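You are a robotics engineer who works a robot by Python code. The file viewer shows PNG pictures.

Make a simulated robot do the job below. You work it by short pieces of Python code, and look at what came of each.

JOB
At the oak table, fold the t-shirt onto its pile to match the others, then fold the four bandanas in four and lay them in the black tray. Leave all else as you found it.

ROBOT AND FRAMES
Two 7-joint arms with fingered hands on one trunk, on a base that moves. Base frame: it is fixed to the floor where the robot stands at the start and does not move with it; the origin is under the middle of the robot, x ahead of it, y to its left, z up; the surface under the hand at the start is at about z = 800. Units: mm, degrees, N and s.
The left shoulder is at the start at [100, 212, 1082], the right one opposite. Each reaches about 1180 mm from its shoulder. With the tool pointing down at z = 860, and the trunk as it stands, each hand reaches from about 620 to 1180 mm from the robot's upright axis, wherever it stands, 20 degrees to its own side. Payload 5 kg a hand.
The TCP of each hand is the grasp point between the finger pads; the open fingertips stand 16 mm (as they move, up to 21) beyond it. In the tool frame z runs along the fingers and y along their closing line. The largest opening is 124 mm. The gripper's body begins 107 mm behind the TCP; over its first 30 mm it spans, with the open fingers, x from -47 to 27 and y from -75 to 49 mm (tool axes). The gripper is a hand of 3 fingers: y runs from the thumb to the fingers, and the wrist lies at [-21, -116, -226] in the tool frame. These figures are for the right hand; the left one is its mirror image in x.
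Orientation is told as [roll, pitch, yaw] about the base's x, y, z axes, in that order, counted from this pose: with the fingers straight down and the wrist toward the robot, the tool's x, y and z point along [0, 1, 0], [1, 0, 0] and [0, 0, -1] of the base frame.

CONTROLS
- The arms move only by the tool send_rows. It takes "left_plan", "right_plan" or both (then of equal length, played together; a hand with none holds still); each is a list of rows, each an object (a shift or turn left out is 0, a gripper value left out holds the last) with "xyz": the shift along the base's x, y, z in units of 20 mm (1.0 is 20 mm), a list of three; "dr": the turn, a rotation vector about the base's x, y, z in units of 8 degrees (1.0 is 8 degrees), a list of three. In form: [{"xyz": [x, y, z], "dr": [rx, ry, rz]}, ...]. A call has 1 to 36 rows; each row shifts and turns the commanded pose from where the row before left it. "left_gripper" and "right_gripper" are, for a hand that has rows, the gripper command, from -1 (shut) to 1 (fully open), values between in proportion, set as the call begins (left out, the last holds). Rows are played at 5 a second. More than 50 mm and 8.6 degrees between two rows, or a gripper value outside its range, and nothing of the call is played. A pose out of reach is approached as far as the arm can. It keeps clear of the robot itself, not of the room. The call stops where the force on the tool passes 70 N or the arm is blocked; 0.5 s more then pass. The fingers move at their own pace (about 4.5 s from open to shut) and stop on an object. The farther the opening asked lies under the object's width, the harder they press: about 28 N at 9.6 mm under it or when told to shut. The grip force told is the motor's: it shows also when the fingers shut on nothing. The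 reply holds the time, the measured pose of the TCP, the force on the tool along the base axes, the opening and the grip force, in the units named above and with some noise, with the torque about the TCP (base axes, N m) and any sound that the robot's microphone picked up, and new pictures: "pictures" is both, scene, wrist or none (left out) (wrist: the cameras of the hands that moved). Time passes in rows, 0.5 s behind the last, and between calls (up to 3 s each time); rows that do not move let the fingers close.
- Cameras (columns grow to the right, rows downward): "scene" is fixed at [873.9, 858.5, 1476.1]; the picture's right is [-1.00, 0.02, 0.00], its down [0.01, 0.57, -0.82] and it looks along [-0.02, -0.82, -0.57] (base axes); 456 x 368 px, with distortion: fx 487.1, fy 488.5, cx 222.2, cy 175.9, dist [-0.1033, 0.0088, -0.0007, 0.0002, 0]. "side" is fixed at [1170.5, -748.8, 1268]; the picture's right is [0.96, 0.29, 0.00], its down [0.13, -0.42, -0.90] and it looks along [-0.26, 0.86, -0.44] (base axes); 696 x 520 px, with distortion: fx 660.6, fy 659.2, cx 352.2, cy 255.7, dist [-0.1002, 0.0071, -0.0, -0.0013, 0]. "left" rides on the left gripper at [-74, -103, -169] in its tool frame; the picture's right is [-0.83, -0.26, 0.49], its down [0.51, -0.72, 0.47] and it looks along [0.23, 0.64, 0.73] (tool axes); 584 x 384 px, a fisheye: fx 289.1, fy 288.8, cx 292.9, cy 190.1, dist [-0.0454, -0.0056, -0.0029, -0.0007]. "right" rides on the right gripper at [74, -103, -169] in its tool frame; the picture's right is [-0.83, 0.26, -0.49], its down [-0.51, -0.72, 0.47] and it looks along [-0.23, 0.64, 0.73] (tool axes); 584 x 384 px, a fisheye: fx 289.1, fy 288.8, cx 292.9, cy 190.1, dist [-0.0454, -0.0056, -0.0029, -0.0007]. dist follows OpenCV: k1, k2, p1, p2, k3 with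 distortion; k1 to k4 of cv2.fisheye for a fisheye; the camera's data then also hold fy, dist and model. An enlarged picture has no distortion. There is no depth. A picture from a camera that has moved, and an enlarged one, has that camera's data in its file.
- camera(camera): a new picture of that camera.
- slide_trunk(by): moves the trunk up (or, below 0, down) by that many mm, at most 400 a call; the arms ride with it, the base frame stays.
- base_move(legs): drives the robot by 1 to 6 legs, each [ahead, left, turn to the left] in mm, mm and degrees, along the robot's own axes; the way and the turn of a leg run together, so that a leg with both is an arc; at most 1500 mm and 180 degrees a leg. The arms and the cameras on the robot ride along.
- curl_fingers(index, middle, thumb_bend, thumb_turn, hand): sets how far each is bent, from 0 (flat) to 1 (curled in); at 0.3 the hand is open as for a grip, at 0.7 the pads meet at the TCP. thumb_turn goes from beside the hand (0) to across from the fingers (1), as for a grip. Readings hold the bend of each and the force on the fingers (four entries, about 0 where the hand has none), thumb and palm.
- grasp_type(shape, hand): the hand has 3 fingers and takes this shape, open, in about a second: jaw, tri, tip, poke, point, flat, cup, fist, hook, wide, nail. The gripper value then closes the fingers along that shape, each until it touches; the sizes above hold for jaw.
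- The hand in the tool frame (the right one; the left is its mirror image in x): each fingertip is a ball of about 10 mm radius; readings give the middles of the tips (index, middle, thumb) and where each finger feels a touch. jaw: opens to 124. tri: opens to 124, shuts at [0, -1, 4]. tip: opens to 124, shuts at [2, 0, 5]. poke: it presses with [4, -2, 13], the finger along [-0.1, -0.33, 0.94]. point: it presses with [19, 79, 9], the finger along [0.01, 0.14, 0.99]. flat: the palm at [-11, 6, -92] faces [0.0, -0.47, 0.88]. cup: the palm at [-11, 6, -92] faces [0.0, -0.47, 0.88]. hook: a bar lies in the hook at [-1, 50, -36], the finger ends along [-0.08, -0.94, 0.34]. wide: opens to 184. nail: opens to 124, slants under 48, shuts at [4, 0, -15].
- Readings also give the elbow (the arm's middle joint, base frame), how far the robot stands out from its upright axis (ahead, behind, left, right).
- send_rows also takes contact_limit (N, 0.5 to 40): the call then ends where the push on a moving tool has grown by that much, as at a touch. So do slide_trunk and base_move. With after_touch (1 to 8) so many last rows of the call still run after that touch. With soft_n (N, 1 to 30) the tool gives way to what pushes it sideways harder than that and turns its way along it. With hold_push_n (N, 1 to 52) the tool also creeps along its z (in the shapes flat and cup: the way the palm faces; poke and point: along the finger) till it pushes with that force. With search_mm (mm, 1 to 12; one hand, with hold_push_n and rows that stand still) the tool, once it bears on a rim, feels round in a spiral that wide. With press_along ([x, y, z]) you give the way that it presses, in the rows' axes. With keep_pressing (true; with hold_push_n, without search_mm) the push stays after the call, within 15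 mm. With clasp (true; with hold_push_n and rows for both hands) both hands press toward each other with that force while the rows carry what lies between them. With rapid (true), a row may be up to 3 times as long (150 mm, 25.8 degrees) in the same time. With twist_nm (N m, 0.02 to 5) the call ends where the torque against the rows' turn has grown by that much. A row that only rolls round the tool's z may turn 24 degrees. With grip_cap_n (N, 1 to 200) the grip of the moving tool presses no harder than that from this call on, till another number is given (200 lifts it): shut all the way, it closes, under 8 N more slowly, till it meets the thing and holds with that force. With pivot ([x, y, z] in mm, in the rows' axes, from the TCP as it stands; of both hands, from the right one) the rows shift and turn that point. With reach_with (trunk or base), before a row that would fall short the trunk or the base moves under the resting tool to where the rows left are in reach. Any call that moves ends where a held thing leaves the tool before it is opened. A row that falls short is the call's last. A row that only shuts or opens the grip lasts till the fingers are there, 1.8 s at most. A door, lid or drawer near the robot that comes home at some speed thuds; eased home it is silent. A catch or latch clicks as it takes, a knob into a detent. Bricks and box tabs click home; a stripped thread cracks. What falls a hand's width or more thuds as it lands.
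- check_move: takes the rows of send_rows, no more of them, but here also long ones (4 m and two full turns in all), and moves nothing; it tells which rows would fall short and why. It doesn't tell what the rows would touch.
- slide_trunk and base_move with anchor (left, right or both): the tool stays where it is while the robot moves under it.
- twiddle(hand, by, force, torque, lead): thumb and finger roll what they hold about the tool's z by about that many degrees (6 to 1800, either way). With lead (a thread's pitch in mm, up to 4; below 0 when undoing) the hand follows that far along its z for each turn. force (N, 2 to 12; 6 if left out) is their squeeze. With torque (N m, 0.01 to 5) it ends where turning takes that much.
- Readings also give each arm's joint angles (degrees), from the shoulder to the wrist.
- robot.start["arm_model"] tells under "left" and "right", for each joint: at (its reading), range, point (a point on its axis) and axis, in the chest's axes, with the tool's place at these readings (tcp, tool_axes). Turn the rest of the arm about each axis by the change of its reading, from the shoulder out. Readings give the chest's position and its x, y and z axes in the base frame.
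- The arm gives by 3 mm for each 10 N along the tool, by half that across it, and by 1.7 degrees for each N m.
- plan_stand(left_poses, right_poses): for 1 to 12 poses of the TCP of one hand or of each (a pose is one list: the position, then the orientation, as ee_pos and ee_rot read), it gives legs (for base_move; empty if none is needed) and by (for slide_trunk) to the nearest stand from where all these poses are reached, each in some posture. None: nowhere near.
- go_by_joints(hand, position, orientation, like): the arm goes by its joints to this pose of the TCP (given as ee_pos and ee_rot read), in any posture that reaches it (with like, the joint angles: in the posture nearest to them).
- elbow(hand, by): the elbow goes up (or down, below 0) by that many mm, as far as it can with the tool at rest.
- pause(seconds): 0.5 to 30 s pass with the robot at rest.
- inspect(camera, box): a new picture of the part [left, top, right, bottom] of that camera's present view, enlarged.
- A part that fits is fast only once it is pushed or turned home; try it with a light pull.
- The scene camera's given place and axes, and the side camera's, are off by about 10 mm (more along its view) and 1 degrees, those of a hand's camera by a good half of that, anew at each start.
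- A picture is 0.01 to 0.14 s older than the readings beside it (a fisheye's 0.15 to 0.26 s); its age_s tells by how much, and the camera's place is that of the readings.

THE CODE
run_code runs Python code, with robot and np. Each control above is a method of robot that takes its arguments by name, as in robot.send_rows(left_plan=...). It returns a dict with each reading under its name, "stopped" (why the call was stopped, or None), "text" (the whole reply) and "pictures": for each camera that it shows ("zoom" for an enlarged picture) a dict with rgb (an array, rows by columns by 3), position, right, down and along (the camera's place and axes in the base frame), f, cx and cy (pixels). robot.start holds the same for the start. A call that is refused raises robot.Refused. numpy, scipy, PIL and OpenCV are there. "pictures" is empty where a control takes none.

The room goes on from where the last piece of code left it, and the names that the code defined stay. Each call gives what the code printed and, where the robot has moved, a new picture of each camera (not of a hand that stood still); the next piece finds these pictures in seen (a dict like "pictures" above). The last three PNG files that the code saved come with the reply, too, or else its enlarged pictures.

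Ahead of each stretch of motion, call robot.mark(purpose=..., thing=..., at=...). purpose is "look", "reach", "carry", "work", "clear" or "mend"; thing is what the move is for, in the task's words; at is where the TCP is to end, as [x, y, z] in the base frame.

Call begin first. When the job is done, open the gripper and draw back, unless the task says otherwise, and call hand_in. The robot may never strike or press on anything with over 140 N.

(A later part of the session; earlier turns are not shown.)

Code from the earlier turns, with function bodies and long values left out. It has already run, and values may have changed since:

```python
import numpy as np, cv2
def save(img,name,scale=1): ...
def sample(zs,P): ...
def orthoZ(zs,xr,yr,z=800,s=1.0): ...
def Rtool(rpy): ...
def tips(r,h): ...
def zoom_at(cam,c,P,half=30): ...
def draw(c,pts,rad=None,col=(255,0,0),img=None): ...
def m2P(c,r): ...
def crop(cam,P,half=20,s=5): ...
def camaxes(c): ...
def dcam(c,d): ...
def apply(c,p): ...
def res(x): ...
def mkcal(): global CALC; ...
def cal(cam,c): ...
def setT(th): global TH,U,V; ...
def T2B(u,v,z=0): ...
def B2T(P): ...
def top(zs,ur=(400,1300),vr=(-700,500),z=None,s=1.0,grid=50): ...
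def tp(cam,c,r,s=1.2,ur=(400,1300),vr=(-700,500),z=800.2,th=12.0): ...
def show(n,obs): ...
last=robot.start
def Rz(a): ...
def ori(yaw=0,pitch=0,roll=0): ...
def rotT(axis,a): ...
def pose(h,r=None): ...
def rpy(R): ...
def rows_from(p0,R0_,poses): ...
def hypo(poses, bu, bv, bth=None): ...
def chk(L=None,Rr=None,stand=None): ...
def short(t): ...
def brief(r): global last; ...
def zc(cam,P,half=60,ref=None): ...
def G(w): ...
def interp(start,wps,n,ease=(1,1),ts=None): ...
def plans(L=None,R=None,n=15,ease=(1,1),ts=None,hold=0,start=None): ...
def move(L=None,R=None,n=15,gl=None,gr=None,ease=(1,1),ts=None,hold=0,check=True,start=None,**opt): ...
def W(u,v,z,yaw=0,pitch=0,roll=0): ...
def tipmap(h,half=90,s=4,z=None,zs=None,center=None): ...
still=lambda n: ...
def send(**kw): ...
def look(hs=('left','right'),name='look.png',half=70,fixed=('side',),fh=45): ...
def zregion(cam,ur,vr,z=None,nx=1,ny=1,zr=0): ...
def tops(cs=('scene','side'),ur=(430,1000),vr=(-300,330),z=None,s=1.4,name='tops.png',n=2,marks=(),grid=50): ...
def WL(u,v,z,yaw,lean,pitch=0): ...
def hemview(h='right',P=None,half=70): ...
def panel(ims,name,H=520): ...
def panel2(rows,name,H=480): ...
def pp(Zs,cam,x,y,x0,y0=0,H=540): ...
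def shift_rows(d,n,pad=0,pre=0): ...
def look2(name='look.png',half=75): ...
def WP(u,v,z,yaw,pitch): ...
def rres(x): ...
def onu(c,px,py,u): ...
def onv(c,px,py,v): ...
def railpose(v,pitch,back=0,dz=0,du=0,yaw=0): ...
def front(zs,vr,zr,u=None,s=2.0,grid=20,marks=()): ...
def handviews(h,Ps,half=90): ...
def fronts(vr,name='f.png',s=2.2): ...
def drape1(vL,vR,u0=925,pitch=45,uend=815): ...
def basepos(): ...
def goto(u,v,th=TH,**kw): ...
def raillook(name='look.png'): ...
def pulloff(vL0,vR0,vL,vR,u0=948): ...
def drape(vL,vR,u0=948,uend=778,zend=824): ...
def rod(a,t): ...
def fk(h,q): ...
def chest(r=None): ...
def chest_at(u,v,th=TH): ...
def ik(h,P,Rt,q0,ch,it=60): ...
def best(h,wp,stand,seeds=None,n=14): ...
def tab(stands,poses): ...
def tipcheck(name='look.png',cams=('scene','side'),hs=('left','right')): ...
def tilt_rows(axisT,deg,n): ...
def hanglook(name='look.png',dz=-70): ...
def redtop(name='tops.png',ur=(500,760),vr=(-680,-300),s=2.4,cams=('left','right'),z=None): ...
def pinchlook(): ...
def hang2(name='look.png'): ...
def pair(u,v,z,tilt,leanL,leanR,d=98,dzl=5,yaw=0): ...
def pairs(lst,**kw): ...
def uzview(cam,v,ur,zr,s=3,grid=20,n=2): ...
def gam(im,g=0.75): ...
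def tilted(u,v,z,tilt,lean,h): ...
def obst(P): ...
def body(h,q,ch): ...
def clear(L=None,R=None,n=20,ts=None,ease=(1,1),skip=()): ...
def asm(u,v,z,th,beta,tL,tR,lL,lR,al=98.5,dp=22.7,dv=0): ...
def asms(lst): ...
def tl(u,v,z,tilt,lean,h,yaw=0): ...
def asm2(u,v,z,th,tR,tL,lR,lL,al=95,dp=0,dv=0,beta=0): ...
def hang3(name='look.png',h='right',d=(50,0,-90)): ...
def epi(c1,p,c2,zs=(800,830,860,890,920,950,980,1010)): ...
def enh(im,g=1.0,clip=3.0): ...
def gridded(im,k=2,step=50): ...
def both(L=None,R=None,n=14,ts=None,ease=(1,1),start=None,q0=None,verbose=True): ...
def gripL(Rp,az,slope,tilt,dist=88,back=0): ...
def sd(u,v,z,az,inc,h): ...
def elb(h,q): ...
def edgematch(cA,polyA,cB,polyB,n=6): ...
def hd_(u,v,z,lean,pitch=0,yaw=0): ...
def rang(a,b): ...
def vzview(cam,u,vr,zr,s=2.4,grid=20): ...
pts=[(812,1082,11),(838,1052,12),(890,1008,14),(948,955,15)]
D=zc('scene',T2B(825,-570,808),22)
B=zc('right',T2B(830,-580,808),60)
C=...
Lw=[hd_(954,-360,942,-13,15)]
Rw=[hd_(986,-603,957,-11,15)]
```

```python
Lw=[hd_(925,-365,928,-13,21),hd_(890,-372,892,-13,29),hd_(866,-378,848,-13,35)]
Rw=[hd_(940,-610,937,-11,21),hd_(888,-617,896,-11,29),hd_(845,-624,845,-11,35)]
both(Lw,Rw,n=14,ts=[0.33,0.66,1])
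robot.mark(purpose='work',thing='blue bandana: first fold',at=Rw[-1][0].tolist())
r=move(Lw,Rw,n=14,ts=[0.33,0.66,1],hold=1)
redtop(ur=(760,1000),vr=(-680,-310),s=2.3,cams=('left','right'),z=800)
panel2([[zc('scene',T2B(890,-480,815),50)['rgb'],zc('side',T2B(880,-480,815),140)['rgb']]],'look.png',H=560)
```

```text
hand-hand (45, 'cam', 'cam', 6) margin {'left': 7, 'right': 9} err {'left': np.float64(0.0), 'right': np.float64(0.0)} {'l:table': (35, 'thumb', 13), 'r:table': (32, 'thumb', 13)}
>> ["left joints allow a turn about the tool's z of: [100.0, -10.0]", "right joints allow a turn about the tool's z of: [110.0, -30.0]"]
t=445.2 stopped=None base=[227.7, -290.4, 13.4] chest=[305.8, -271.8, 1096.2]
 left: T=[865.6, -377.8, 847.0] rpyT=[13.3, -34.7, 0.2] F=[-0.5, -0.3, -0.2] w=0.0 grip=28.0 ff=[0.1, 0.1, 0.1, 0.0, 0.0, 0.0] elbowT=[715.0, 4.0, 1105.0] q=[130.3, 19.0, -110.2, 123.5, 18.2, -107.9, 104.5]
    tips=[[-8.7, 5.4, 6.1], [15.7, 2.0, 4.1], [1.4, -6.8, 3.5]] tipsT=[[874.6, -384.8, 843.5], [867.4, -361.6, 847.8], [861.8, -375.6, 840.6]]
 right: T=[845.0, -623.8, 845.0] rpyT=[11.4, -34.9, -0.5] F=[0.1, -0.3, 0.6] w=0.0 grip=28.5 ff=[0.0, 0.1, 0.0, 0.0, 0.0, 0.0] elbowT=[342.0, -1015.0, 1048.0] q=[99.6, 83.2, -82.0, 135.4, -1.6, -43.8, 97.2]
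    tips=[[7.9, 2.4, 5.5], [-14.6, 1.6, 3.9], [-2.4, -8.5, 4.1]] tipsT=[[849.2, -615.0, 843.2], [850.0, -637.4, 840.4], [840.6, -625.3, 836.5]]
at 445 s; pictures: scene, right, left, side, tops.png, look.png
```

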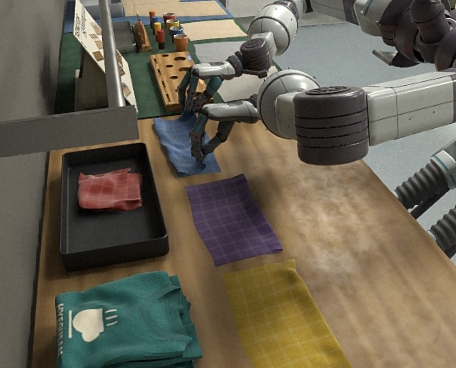

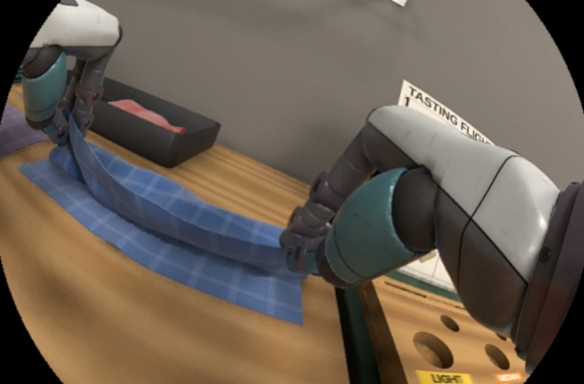

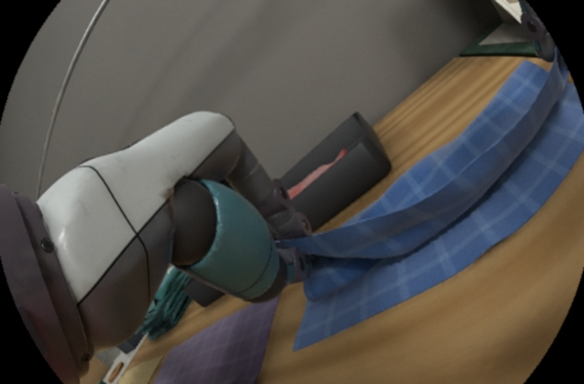

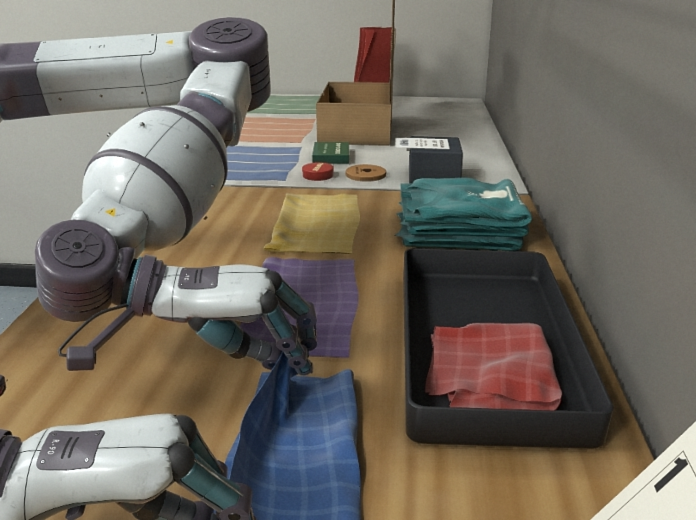

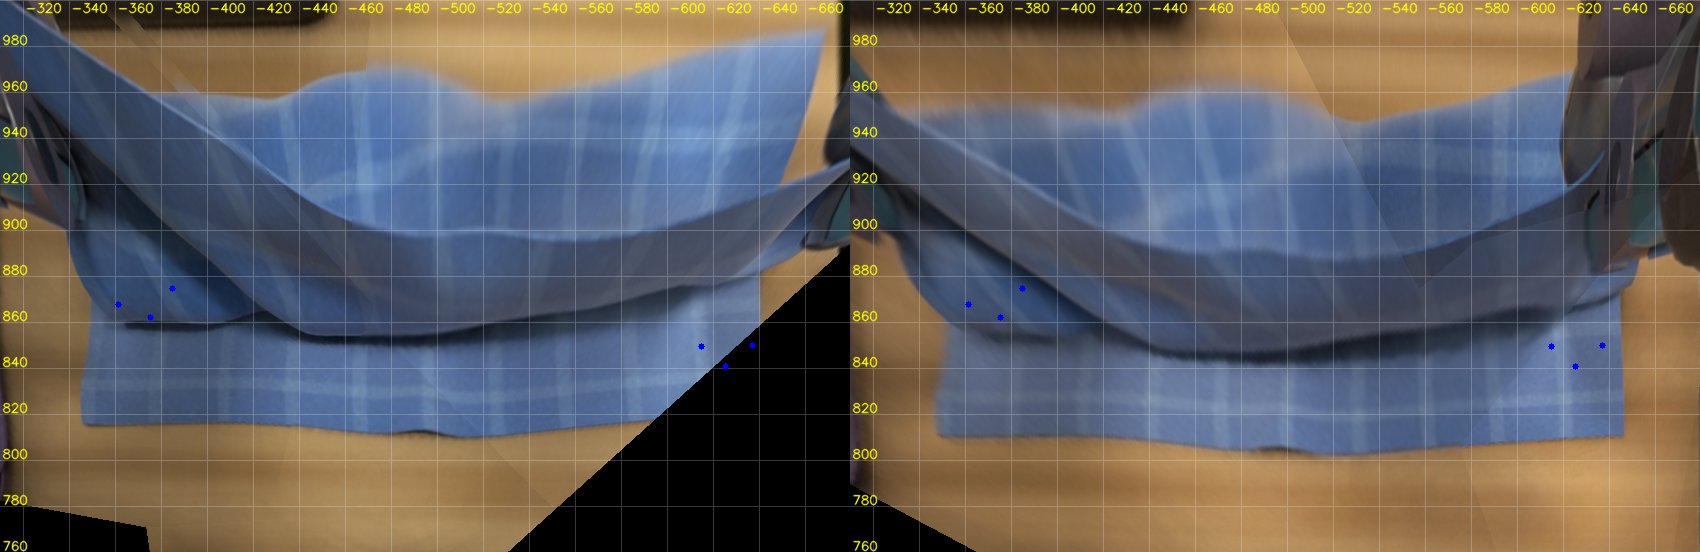

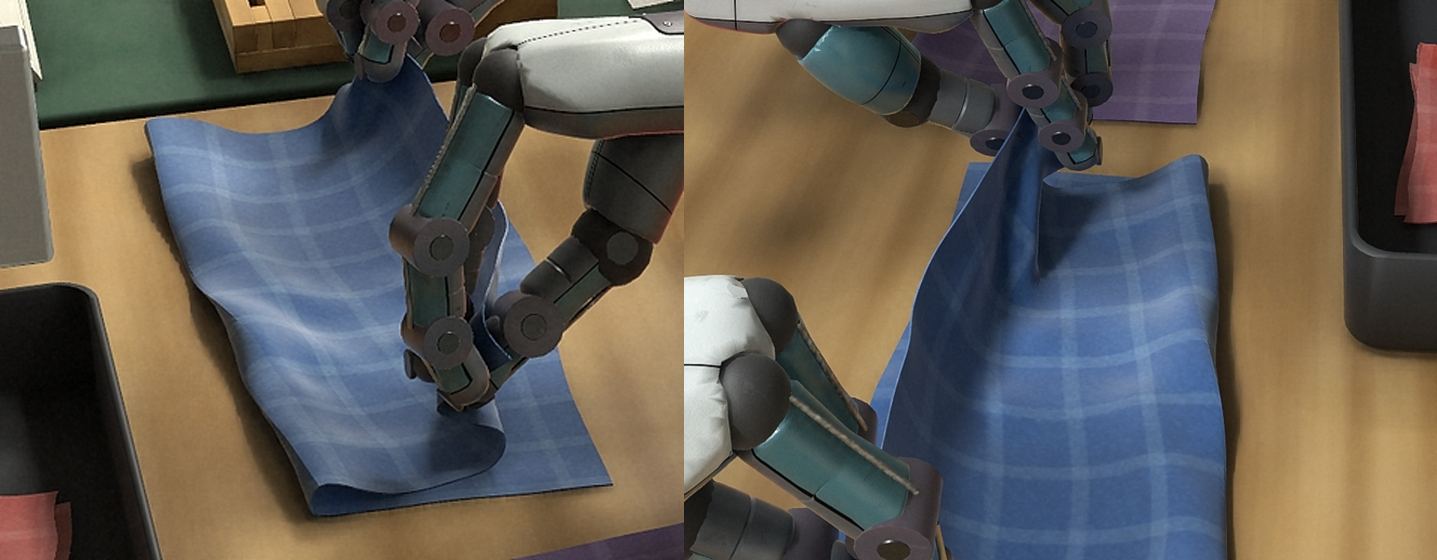

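```python
def topv(cams,ur,vr,z,s=3,name='tops.png',clip=2.5):
    o=[]
    for h in cams:
        zs=zregion(h,ur,vr,z,2,2); im=top(zs,ur,vr,z=z,s=s,grid=20); im=enh(np.ascontiguousarray(im),clip=clip)
        for hh in ('left','right'):
            for t in tips(last,hh):
                u,v,_=B2T(t); cv2.circle(im,(int((vr[1]-v)*s),int((ur[1]-u)*s)),3,(255,0,0),-1)
        o.append(im)
    save(np.vstack(o),name)
topv(('scene','side'),(790,970),(-680,-320),806,s=3.2)
D=zc('scene',T2B(880,-365,820),24); save(cv2.resize(enh(D['rgb'],clip=2.5),None,fx=2.2,fy=2.2),'d.png')
save(uzview('scene',-352,(790,970),(790,880),s=6),'e.png')
```

```text
at 445 s; pictures: tops.png, d.png, e.png
```

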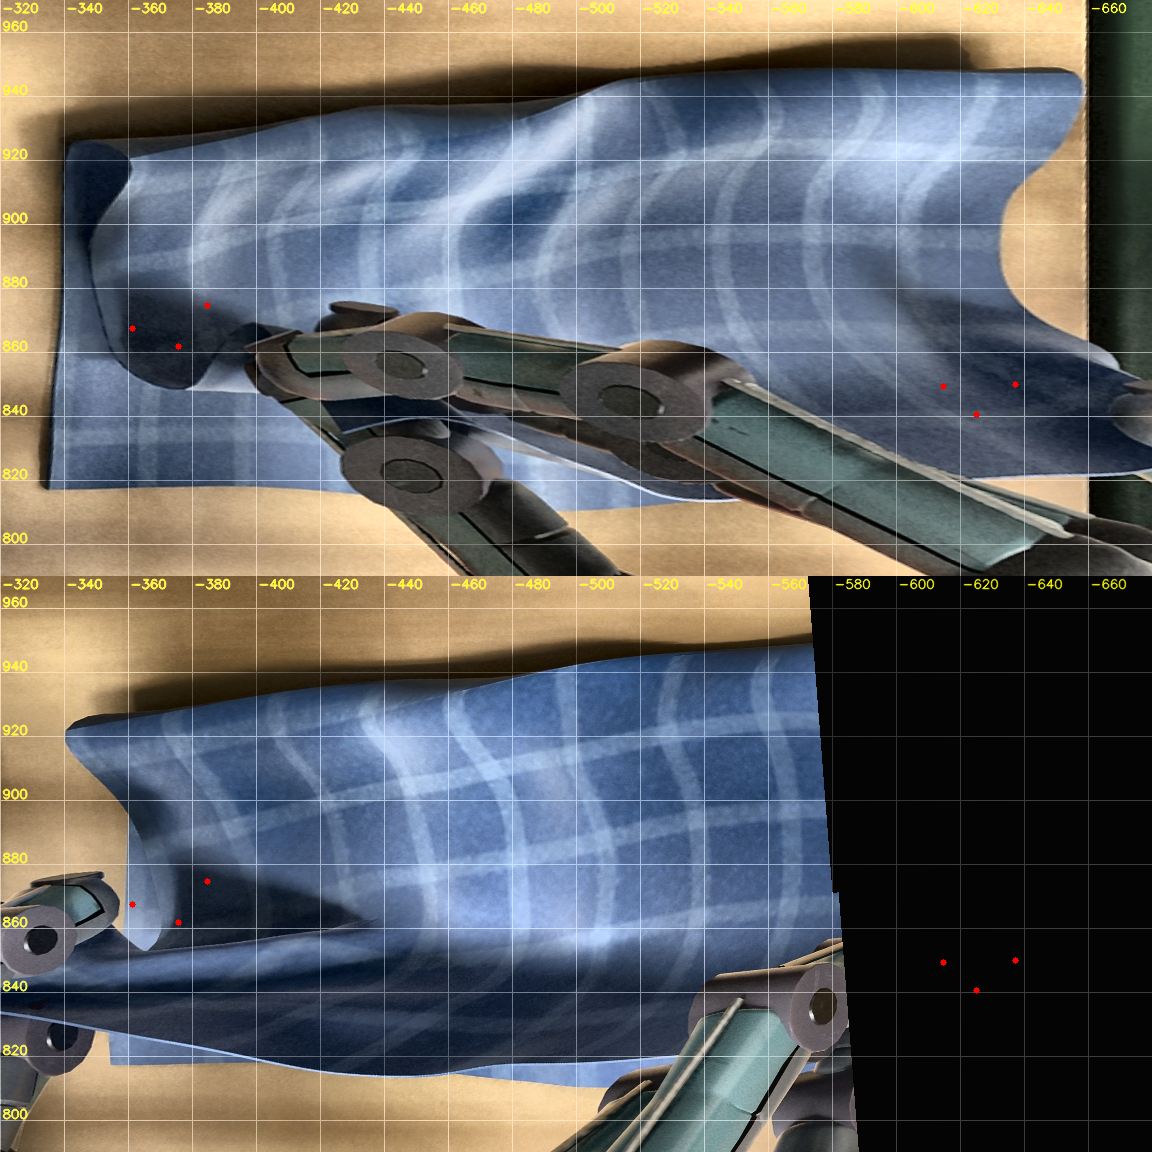

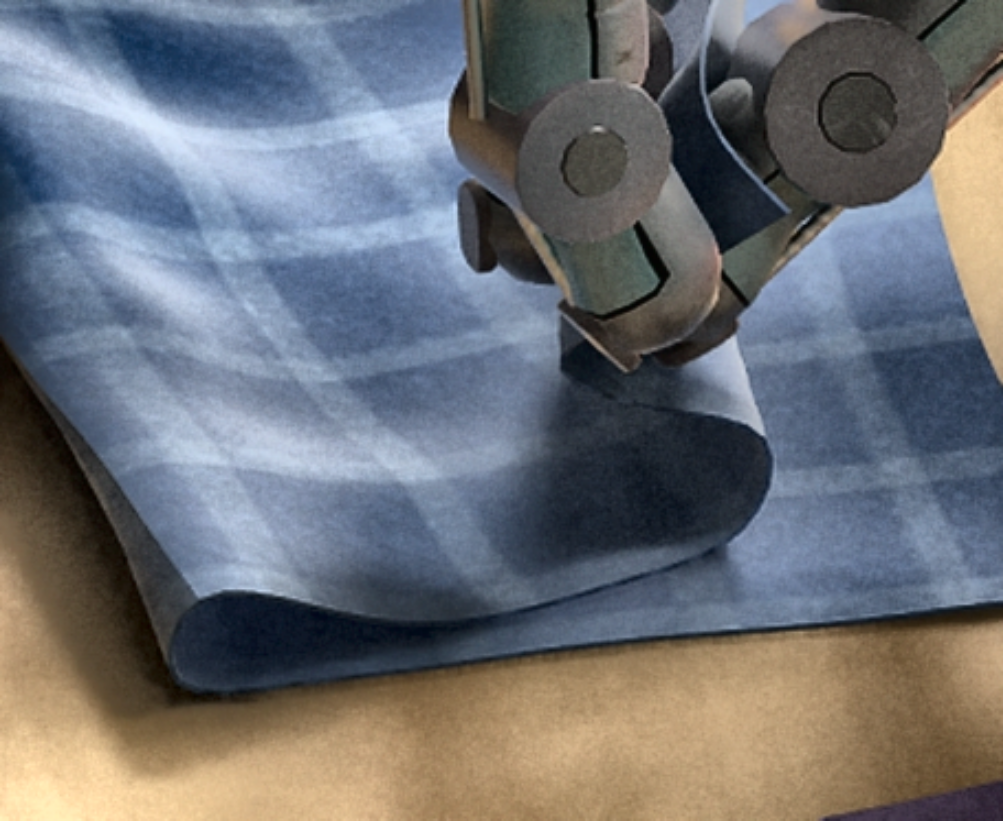

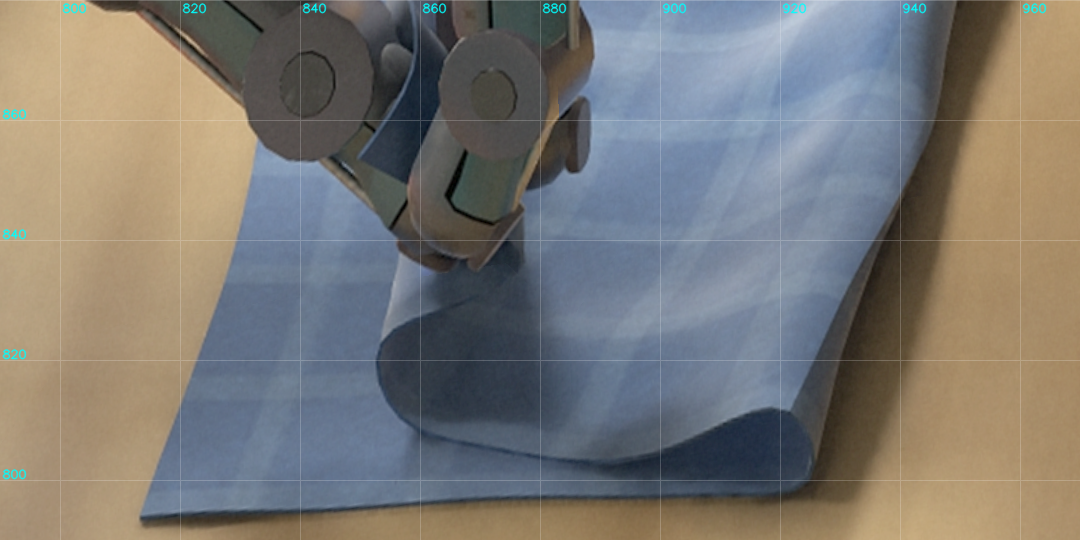

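```python
Lw=[hd_(895,-376,900,-13,28),hd_(940,-374,928,-13,20),hd_(974,-373,916,-13,16)]
Rw=[hd_(880,-622,905,-11,28),hd_(930,-620,941,-11,20),hd_(972,-619,936,-11,16)]
both(Lw,Rw,n=12,ts=[0.36,0.7,1])
robot.mark(purpose='mend',thing='blue bandana: lay the first fold farther out',at=Lw[-1][0].tolist())
r=move(Lw,Rw,n=12,ts=[0.36,0.7,1],hold=1)
save(uzview('scene',-350,(790,1010),(790,930),s=4.5),'e.png')
redtop(ur=(760,1000),vr=(-680,-310),s=2.3,cams=('side','right'),z=800)
```

```text
hand-hand (49, 'cam', 'cam', 2) margin {'left': 8, 'right': 9} err {'left': np.float64(0.0), 'right': np.float64(0.0)} {'l:table': (41, 'thumb', 0), 'r:table': (40, 'thumb', 0)}
>> ["left joints allow a turn about the tool's z of: [230.0, -100.0]", "right joints allow a turn about the tool's z of: [120.0, -210.0]"]
t=448.2 stopped=None base=[227.8, -290.4, 13.4] chest=[305.6, -272.2, 1098.4]
 left: T=[974.4, -372.8, 916.7] rpyT=[12.7, -16.5, -0.1] F=[-0.4, -0.2, 0.0] w=0.0 grip=28.1 ff=[0.0, 0.0, 0.1, 0.1, 0.0, 0.1] elbowT=[703.0, 29.0, 1149.0] q=[134.6, 22.2, -98.3, 105.5, 41.7, -89.5, 83.2]
    tips=[[-8.7, 5.4, 6.1], [15.7, 2.0, 4.1], [1.4, -6.8, 3.5]] tipsT=[[981.8, -380.0, 910.7], [976.5, -356.6, 916.7], [968.7, -370.7, 911.8]]
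 right: T=[972.4, -618.9, 935.7] rpyT=[10.9, -16.4, 0.2] F=[-0.1, -0.1, 0.3] w=0.0 grip=27.9 ff=[0.1, 0.0, 0.1, 0.1, 0.1, 0.0] elbowT=[468.0, -974.0, 1069.0] q=[119.7, 67.9, -79.0, 113.8, 53.9, -52.7, 58.8]
    tips=[[8.3, 3.2, 4.8], [-14.9, 2.8, 5.4], [-2.8, -6.9, 4.6]] tipsT=[[976.3, -609.8, 933.6], [977.4, -632.5, 928.7], [967.2, -620.8, 928.9]]
at 448 s; pictures: scene, right, left, side, e.png, tops.png
```

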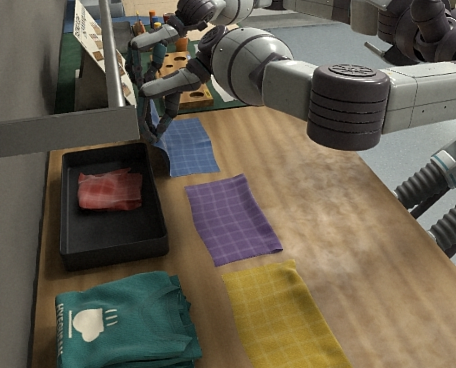

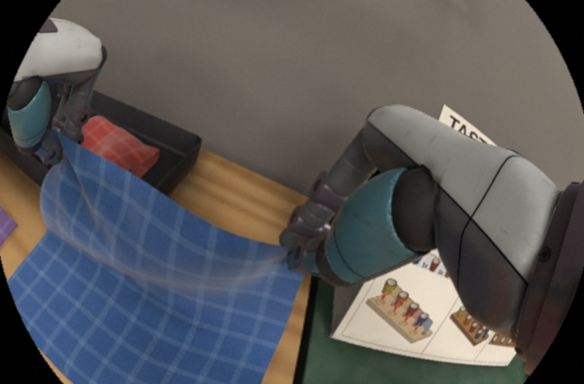

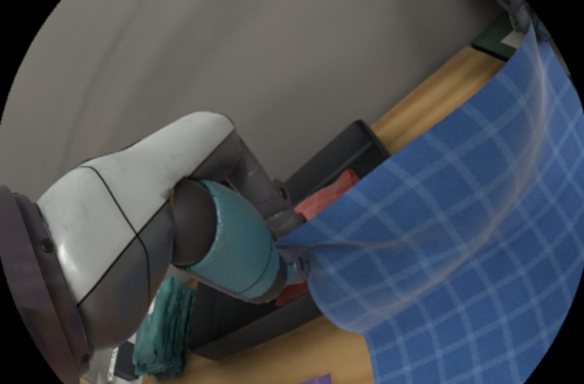

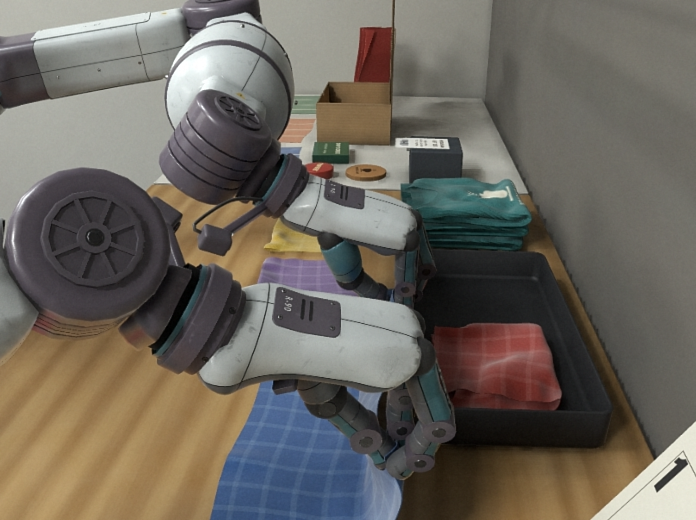

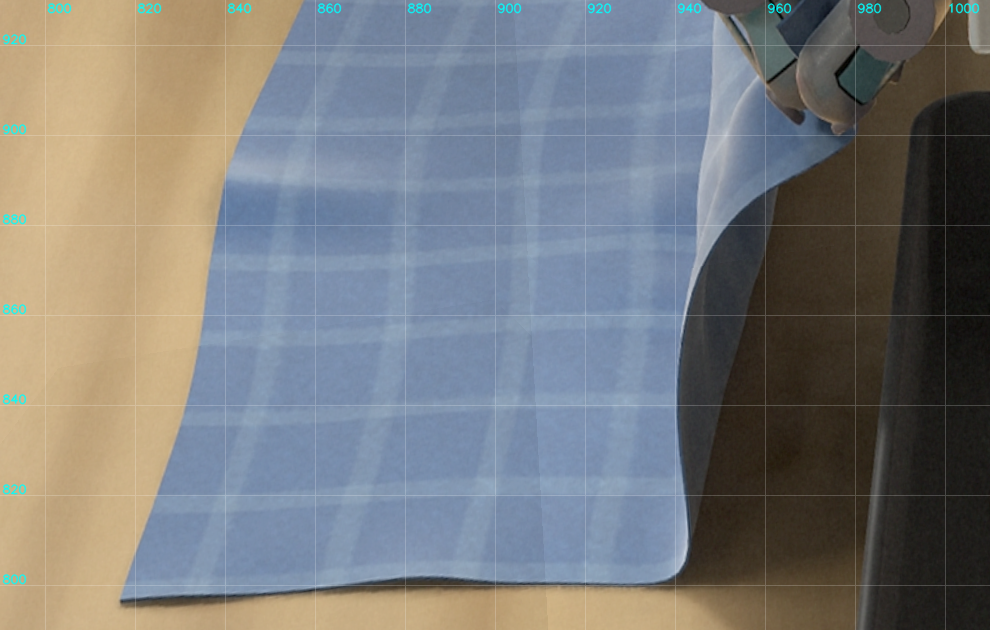

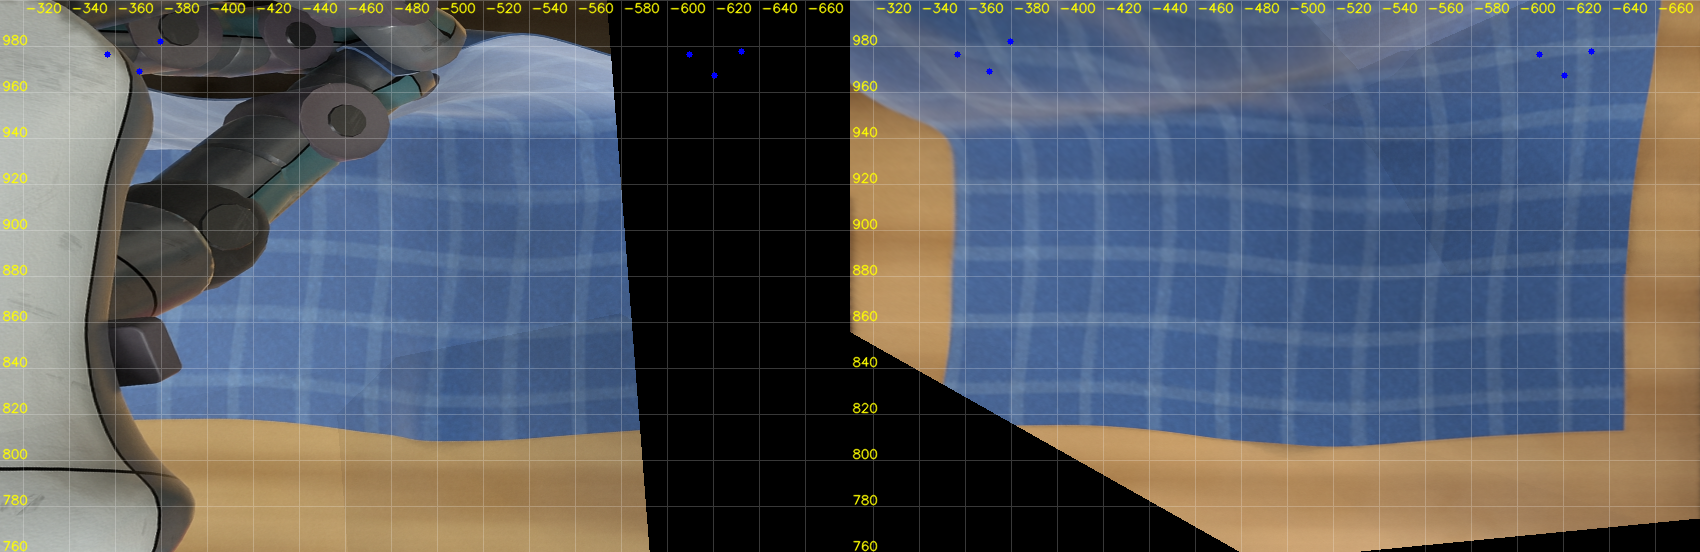

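```python
Lw=[hd_(u,-374,z,-13,p) for u,z,p in [(940,918,21),(900,906,27),(868,879,32),(850,846,35),(847,832,36)]]
Rw=[hd_(u,-622,z,-11,p) for u,z,p in [(938,933,21),(894,918,27),(856,886,32),(834,846,35),(830,827,36)]]
tsx=[0.2,0.42,0.65,0.87,1]
both(Lw,Rw,n=16,ts=tsx)
robot.mark(purpose='work',thing='blue bandana: first fold',at=Rw[-1][0].tolist())
r=move(Lw,Rw,n=16,ts=tsx,hold=1)
save(uzview('scene',-352,(790,970),(790,880),s=6),'e.png')
topv(('scene','side'),(790,970),(-680,-320),806,s=3.2)
save(np.hstack([zc(h,T2B(830,-495,805),220)['rgb'] for h in ('left','right')]),'a.png')
```

```text
hand-hand (50, 'cam', 'cam', 15) margin {'left': 5, 'right': 7} err {'left': np.float64(0.0), 'right': np.float64(0.0)} {'l:table': (18, 'thumb', 15), 'r:table': (13, 'thumb', 15)}
>> ["left joints allow a turn about the tool's z of: [100.0, -50.0]", "right joints allow a turn about the tool's z of: [110.0, -40.0]"]
t=451.7 stopped=None base=[227.8, -290.5, 13.4] chest=[306.1, -272.0, 1096.2]
 left: T=[846.8, -374.1, 831.2] rpyT=[13.5, -35.6, -0.3] F=[-0.6, 0.4, -0.1] w=0.0 grip=28.0 ff=[0.0, 0.0, 0.1, 0.0, 0.1, 0.0] elbowT=[716.0, 1.0, 1096.0] q=[129.4, 18.5, -112.4, 125.6, 16.0, -110.2, 106.6]
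    tips=[[-8.7, 5.4, 6.1], [15.7, 2.0, 4.1], [1.4, -6.8, 3.5]] tipsT=[[855.7, -381.2, 827.9], [848.7, -357.9, 832.1], [843.0, -371.9, 824.7]]
 right: T=[829.9, -622.3, 826.7] rpyT=[10.9, -35.3, -0.2] F=[0.1, -0.2, 0.5] w=0.0 grip=27.8 ff=[0.0, 0.0, 0.1, 0.0, 0.0, 0.0] elbowT=[337.0, -1017.0, 1046.0] q=[97.6, 83.7, -83.8, 136.5, -7.3, -44.7, 100.5]
    tips=[[9.1, 1.6, 4.9], [-14.9, 2.8, 5.4], [-2.2, -7.2, 4.8]] tipsT=[[833.0, -612.4, 825.1], [836.9, -635.9, 821.7], [827.0, -623.5, 818.4]]
at 452 s; pictures: scene, right, left, side, e.png, tops.png, a.png
```

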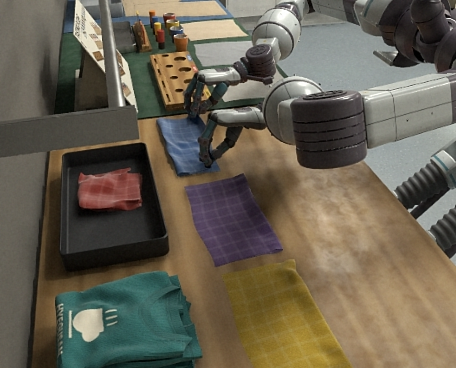

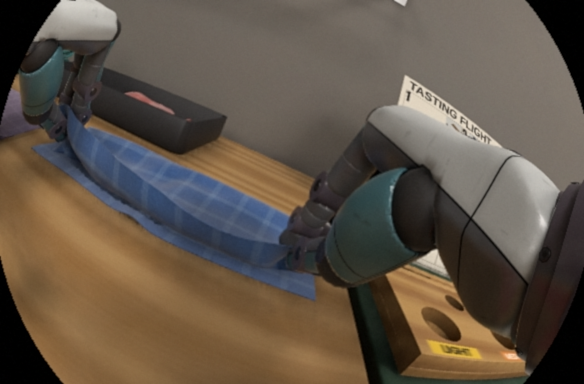

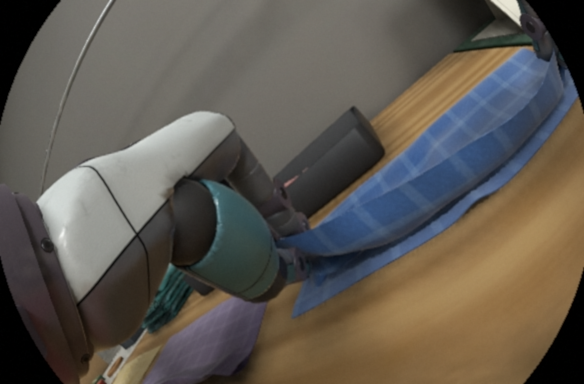

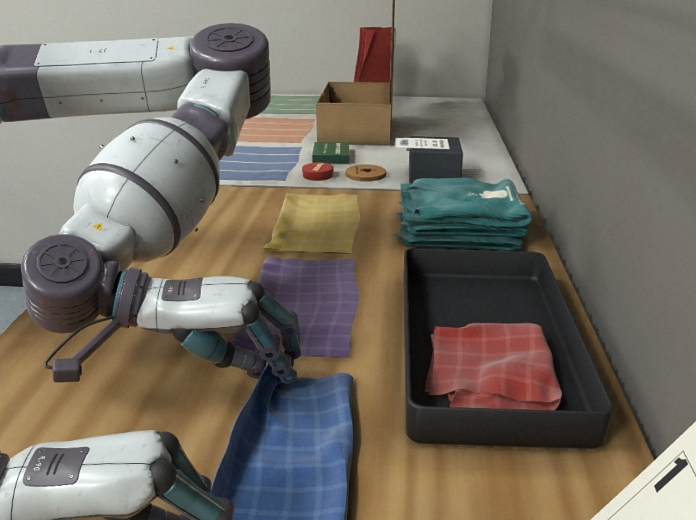

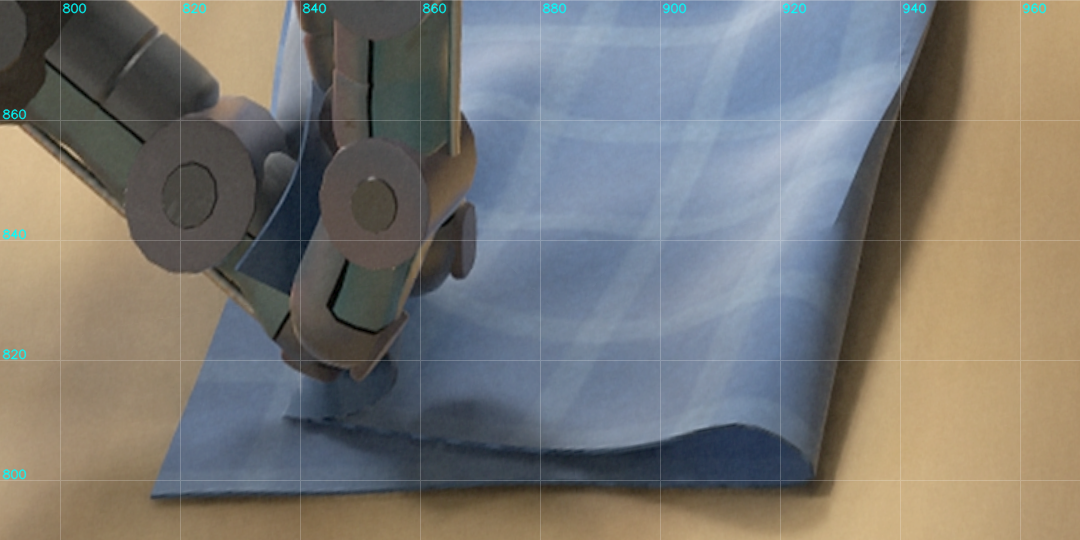

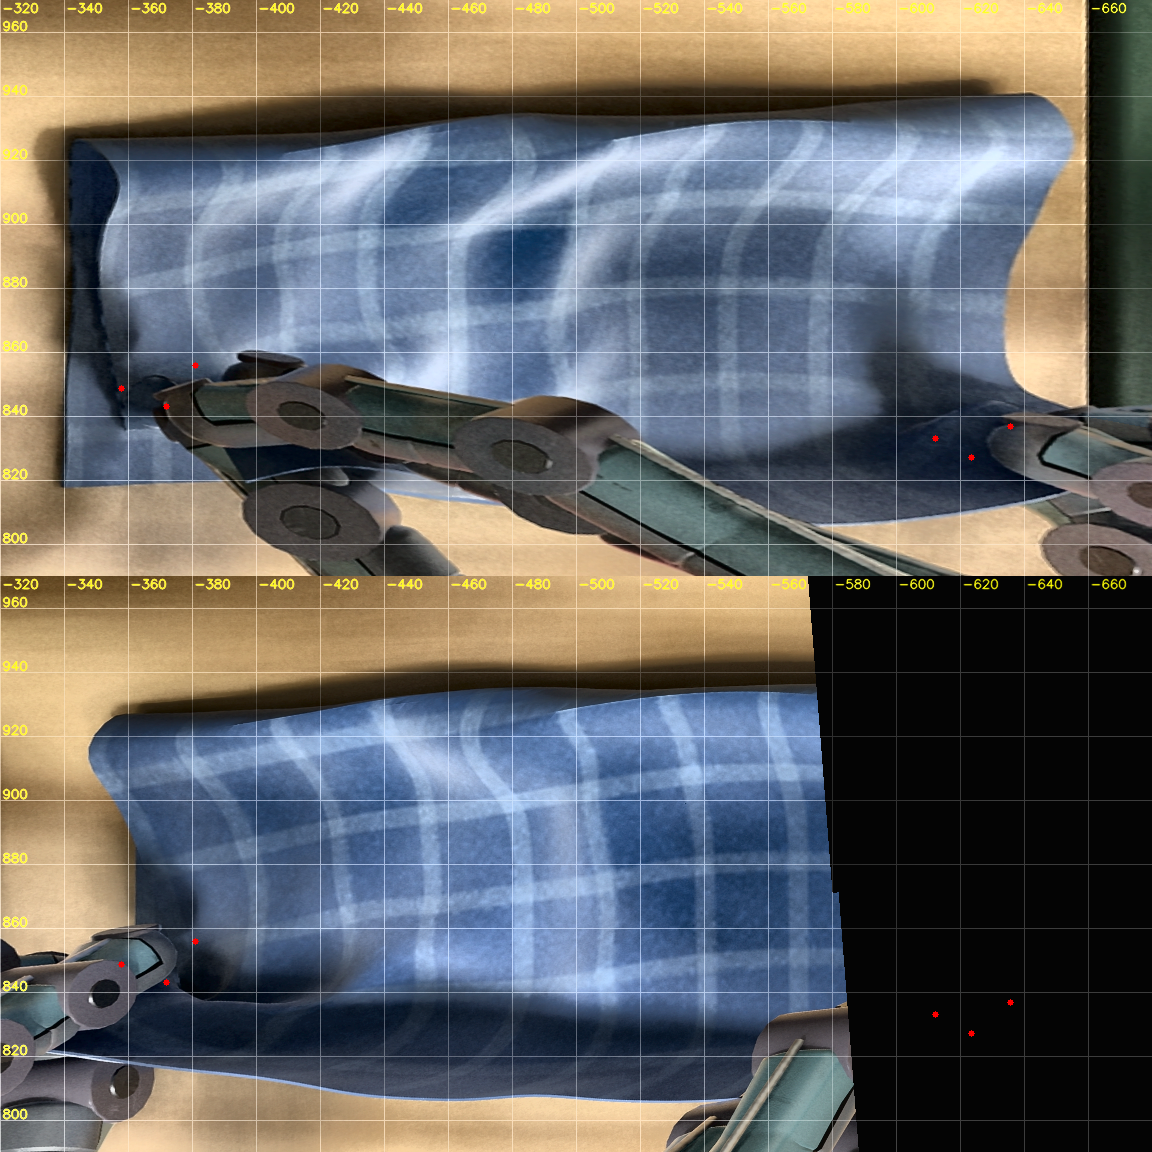

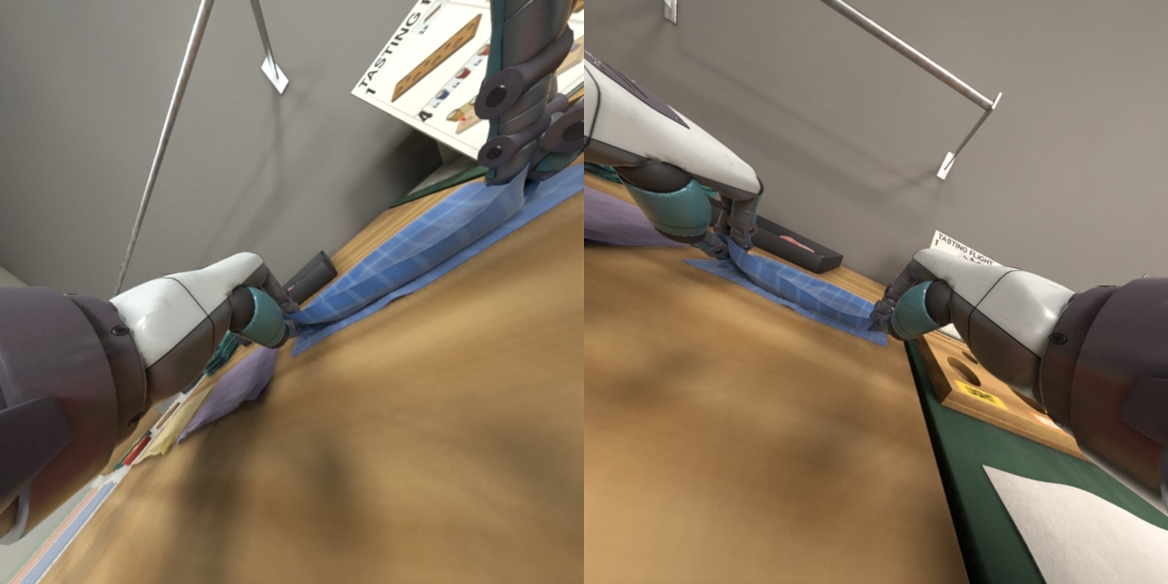

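```python
Lw=[hd_(890,-374,890,-13,28),hd_(950,-373,916,-13,19),hd_(1002,-373,898,-13,12)]
Rw=[hd_(875,-621,898,-11,28),hd_(935,-619,937,-11,19),hd_(990,-619,926,-11,12)]
both(Lw,Rw,n=13,ts=[0.36,0.7,1])
robot.mark(purpose='mend',thing='blue bandana: lay the first fold at the middle',at=Lw[-1][0].tolist())
r=move(Lw,Rw,n=13,ts=[0.36,0.7,1],hold=1)
save(uzview('scene',-350,(790,1030),(790,930),s=4.5),'e.png')
redtop(ur=(760,1000),vr=(-680,-310),s=2.3,cams=('side','right'),z=800)
```

```text
hand-hand (49, 'cam', 'cam', 0) margin {'left': 6, 'right': 8} err {'left': np.float64(0.0), 'right': np.float64(0.0)} {'l:table': (25, 'thumb', 0), 'l:tray': (48, 'thumb', 12), 'r:table': (22, 'thumb', 0)}
>> ["left joints allow a turn about the tool's z of: [220.0, -110.0]", "right joints allow a turn about the tool's z of: [130.0, -200.0]"]
t=454.9 stopped=None base=[227.7, -290.5, 13.4] chest=[305.7, -272.1, 1095.9]
 left: T=[1002.1, -373.6, 899.4] rpyT=[12.7, -12.4, 0.2] F=[-0.2, -0.3, -0.4] w=0.0 grip=28.7 ff=[0.0, 0.0, 0.0, 0.1, 0.0, 0.0] elbowT=[709.0, 17.0, 1139.0] q=[133.8, 20.8, -98.1, 99.1, 45.2, -86.2, 79.2]
    tips=[[-8.7, 5.4, 6.1], [15.7, 2.0, 4.1], [1.4, -6.8, 3.5]] tipsT=[[1009.1, -380.8, 892.9], [1004.1, -357.4, 899.3], [996.1, -371.5, 894.9]]
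 right: T=[989.2, -618.4, 926.6] rpyT=[11.2, -12.6, 0.3] F=[0.1, -0.2, 0.4] w=0.0 grip=27.8 ff=[0.0, 0.1, 0.0, 0.0, 0.0, 0.0] elbowT=[489.0, -963.0, 1069.0] q=[120.9, 65.3, -79.8, 109.3, 58.9, -54.0, 55.2]
    tips=[[7.9, 3.6, 4.1], [-14.9, 2.8, 5.4], [-2.1, -6.6, 4.1]] tipsT=[[993.2, -609.9, 925.0], [993.8, -632.0, 919.2], [983.7, -619.7, 920.8]]
at 455 s; pictures: scene, right, left, side, e.png, tops.png
```

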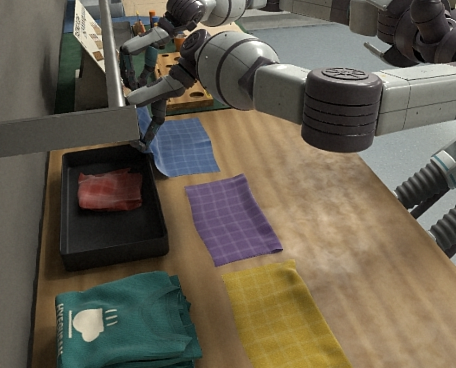

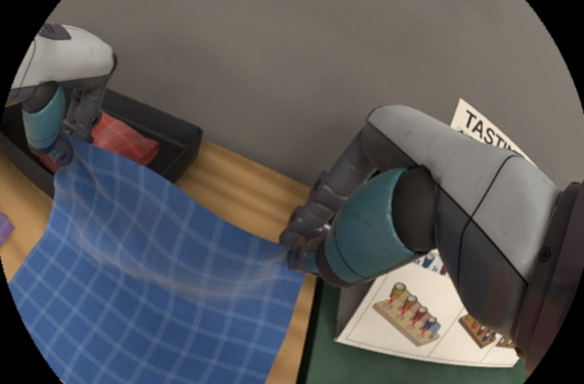

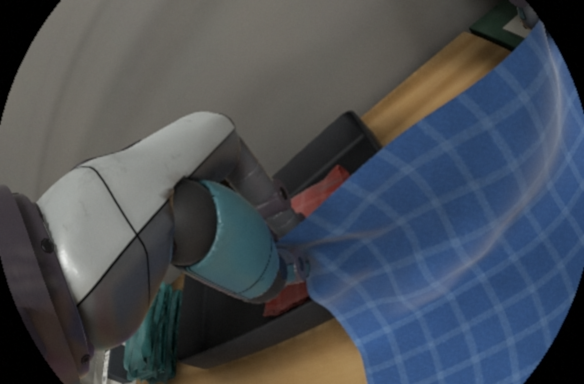

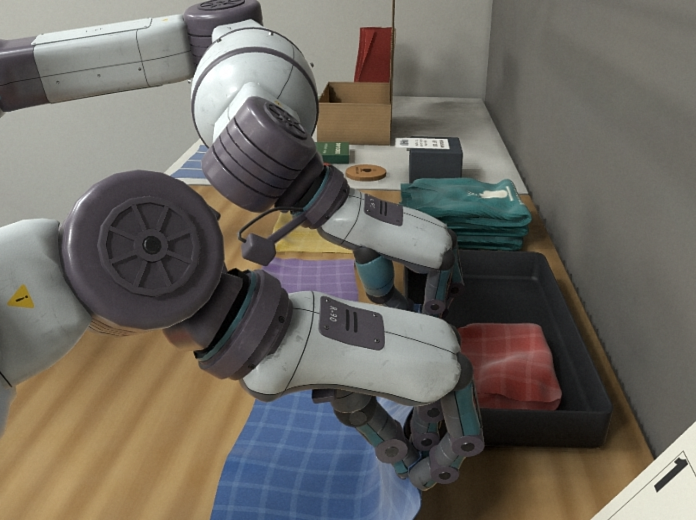

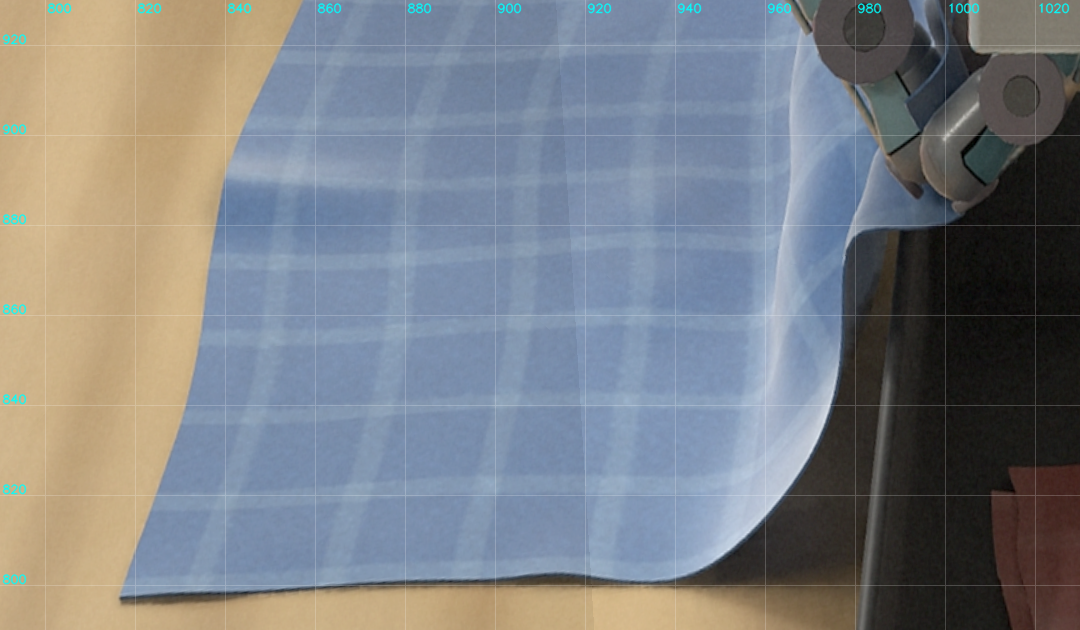

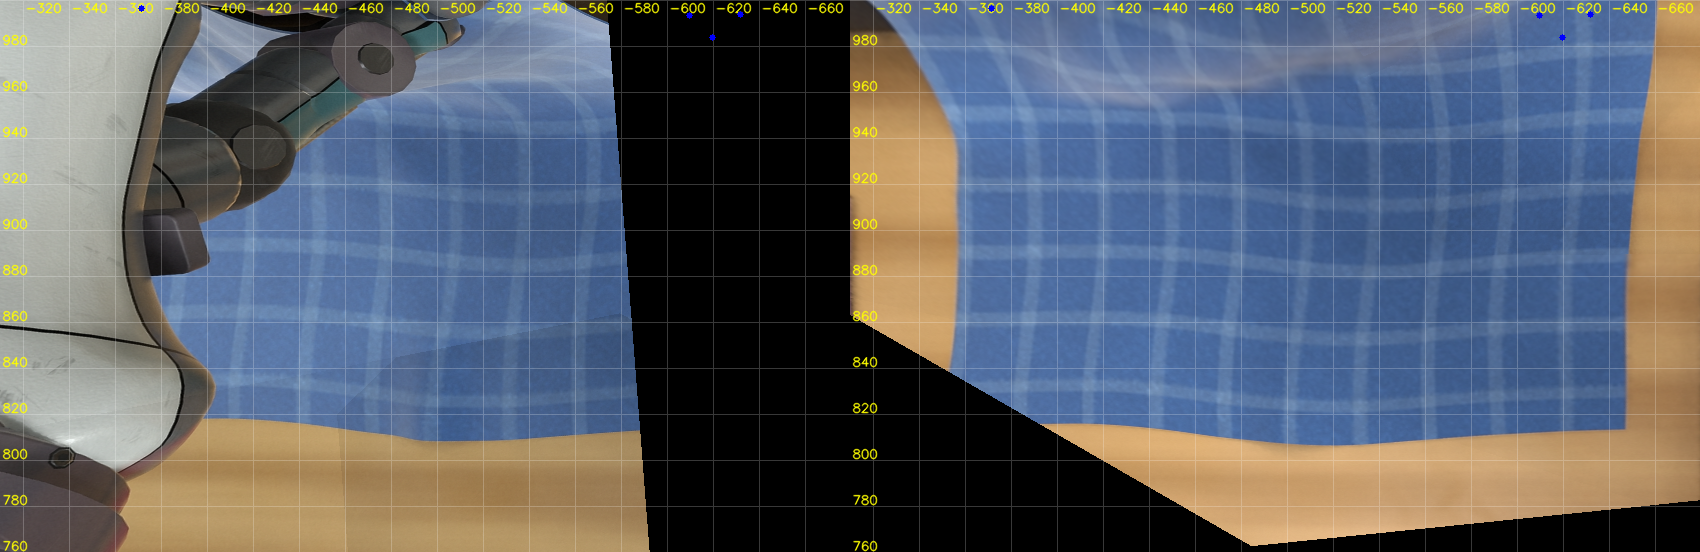

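```python
Lw=[hd_(u,-374,z,-13,p) for u,z,p in [(994,881,14),(958,876,21),(920,868,28),(890,854,33)]]
Rw=[hd_(u,-621,z,-11,p) for u,z,p in [(984,908,14),(944,903,21),(900,888,28),(866,865,33)]]
tsx=[0.2,0.46,0.74,1]
both(Lw,Rw,n=13,ts=tsx)
robot.mark(purpose='work',thing='blue bandana: first fold',at=T2B(834,-622,828).tolist())
r=move(Lw,Rw,n=13,ts=tsx,hold=1)
save(uzview('scene',-350,(790,990),(790,880),s=5.5),'e.png')
topv(('scene','side'),(790,980),(-680,-320),806,s=3.0)
```

```text
hand-hand (56, 'cam', 'cam', 12) margin {'left': 11, 'right': 11} err {'left': np.float64(0.0), 'right': np.float64(0.0)} {'l:table': (42, 'thumb', 12), 'l:tray': (32, 'fing', 5), 'r:table': (53, 'thumb', 12)}
>> ["left joints allow a turn about the tool's z of: [100.0, -60.0]", "right joints allow a turn about the tool's z of: [110.0, -30.0]"]
t=458.1 stopped=None base=[227.8, -290.4, 13.4] chest=[306.0, -272.0, 1095.7]
 left: T=[890.3, -373.5, 853.6] rpyT=[13.2, -32.6, 0.1] F=[-0.6, 0.2, -0.2] w=0.0 grip=28.0 ff=[0.0, 0.0, 0.0, 0.1, 0.1, 0.0] elbowT=[711.0, 18.0, 1109.0] q=[130.8, 20.7, -108.4, 121.0, 20.2, -103.6, 101.5]
    tips=[[-8.7, 5.4, 6.1], [15.7, 2.0, 4.1], [1.4, -6.8, 3.5]] tipsT=[[899.1, -380.5, 849.8], [892.2, -357.3, 854.3], [886.2, -371.3, 847.3]]
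 right: T=[866.5, -621.4, 864.0] rpyT=[11.1, -32.9, -0.3] F=[0.1, -0.2, 0.4] w=0.0 grip=27.7 ff=[0.0, 0.1, 0.0, 0.0, 0.0, 0.0] elbowT=[359.0, -1012.0, 1046.0] q=[102.4, 81.2, -79.7, 133.3, 8.6, -44.1, 90.0]
    tips=[[7.9, 3.6, 4.1], [-14.9, 2.8, 5.4], [-2.1, -6.6, 4.1]] tipsT=[[871.0, -612.9, 863.9], [873.3, -635.1, 858.7], [863.4, -622.7, 856.7]]
at 458 s; pictures: scene, right, left, side, e.png, tops.png
```

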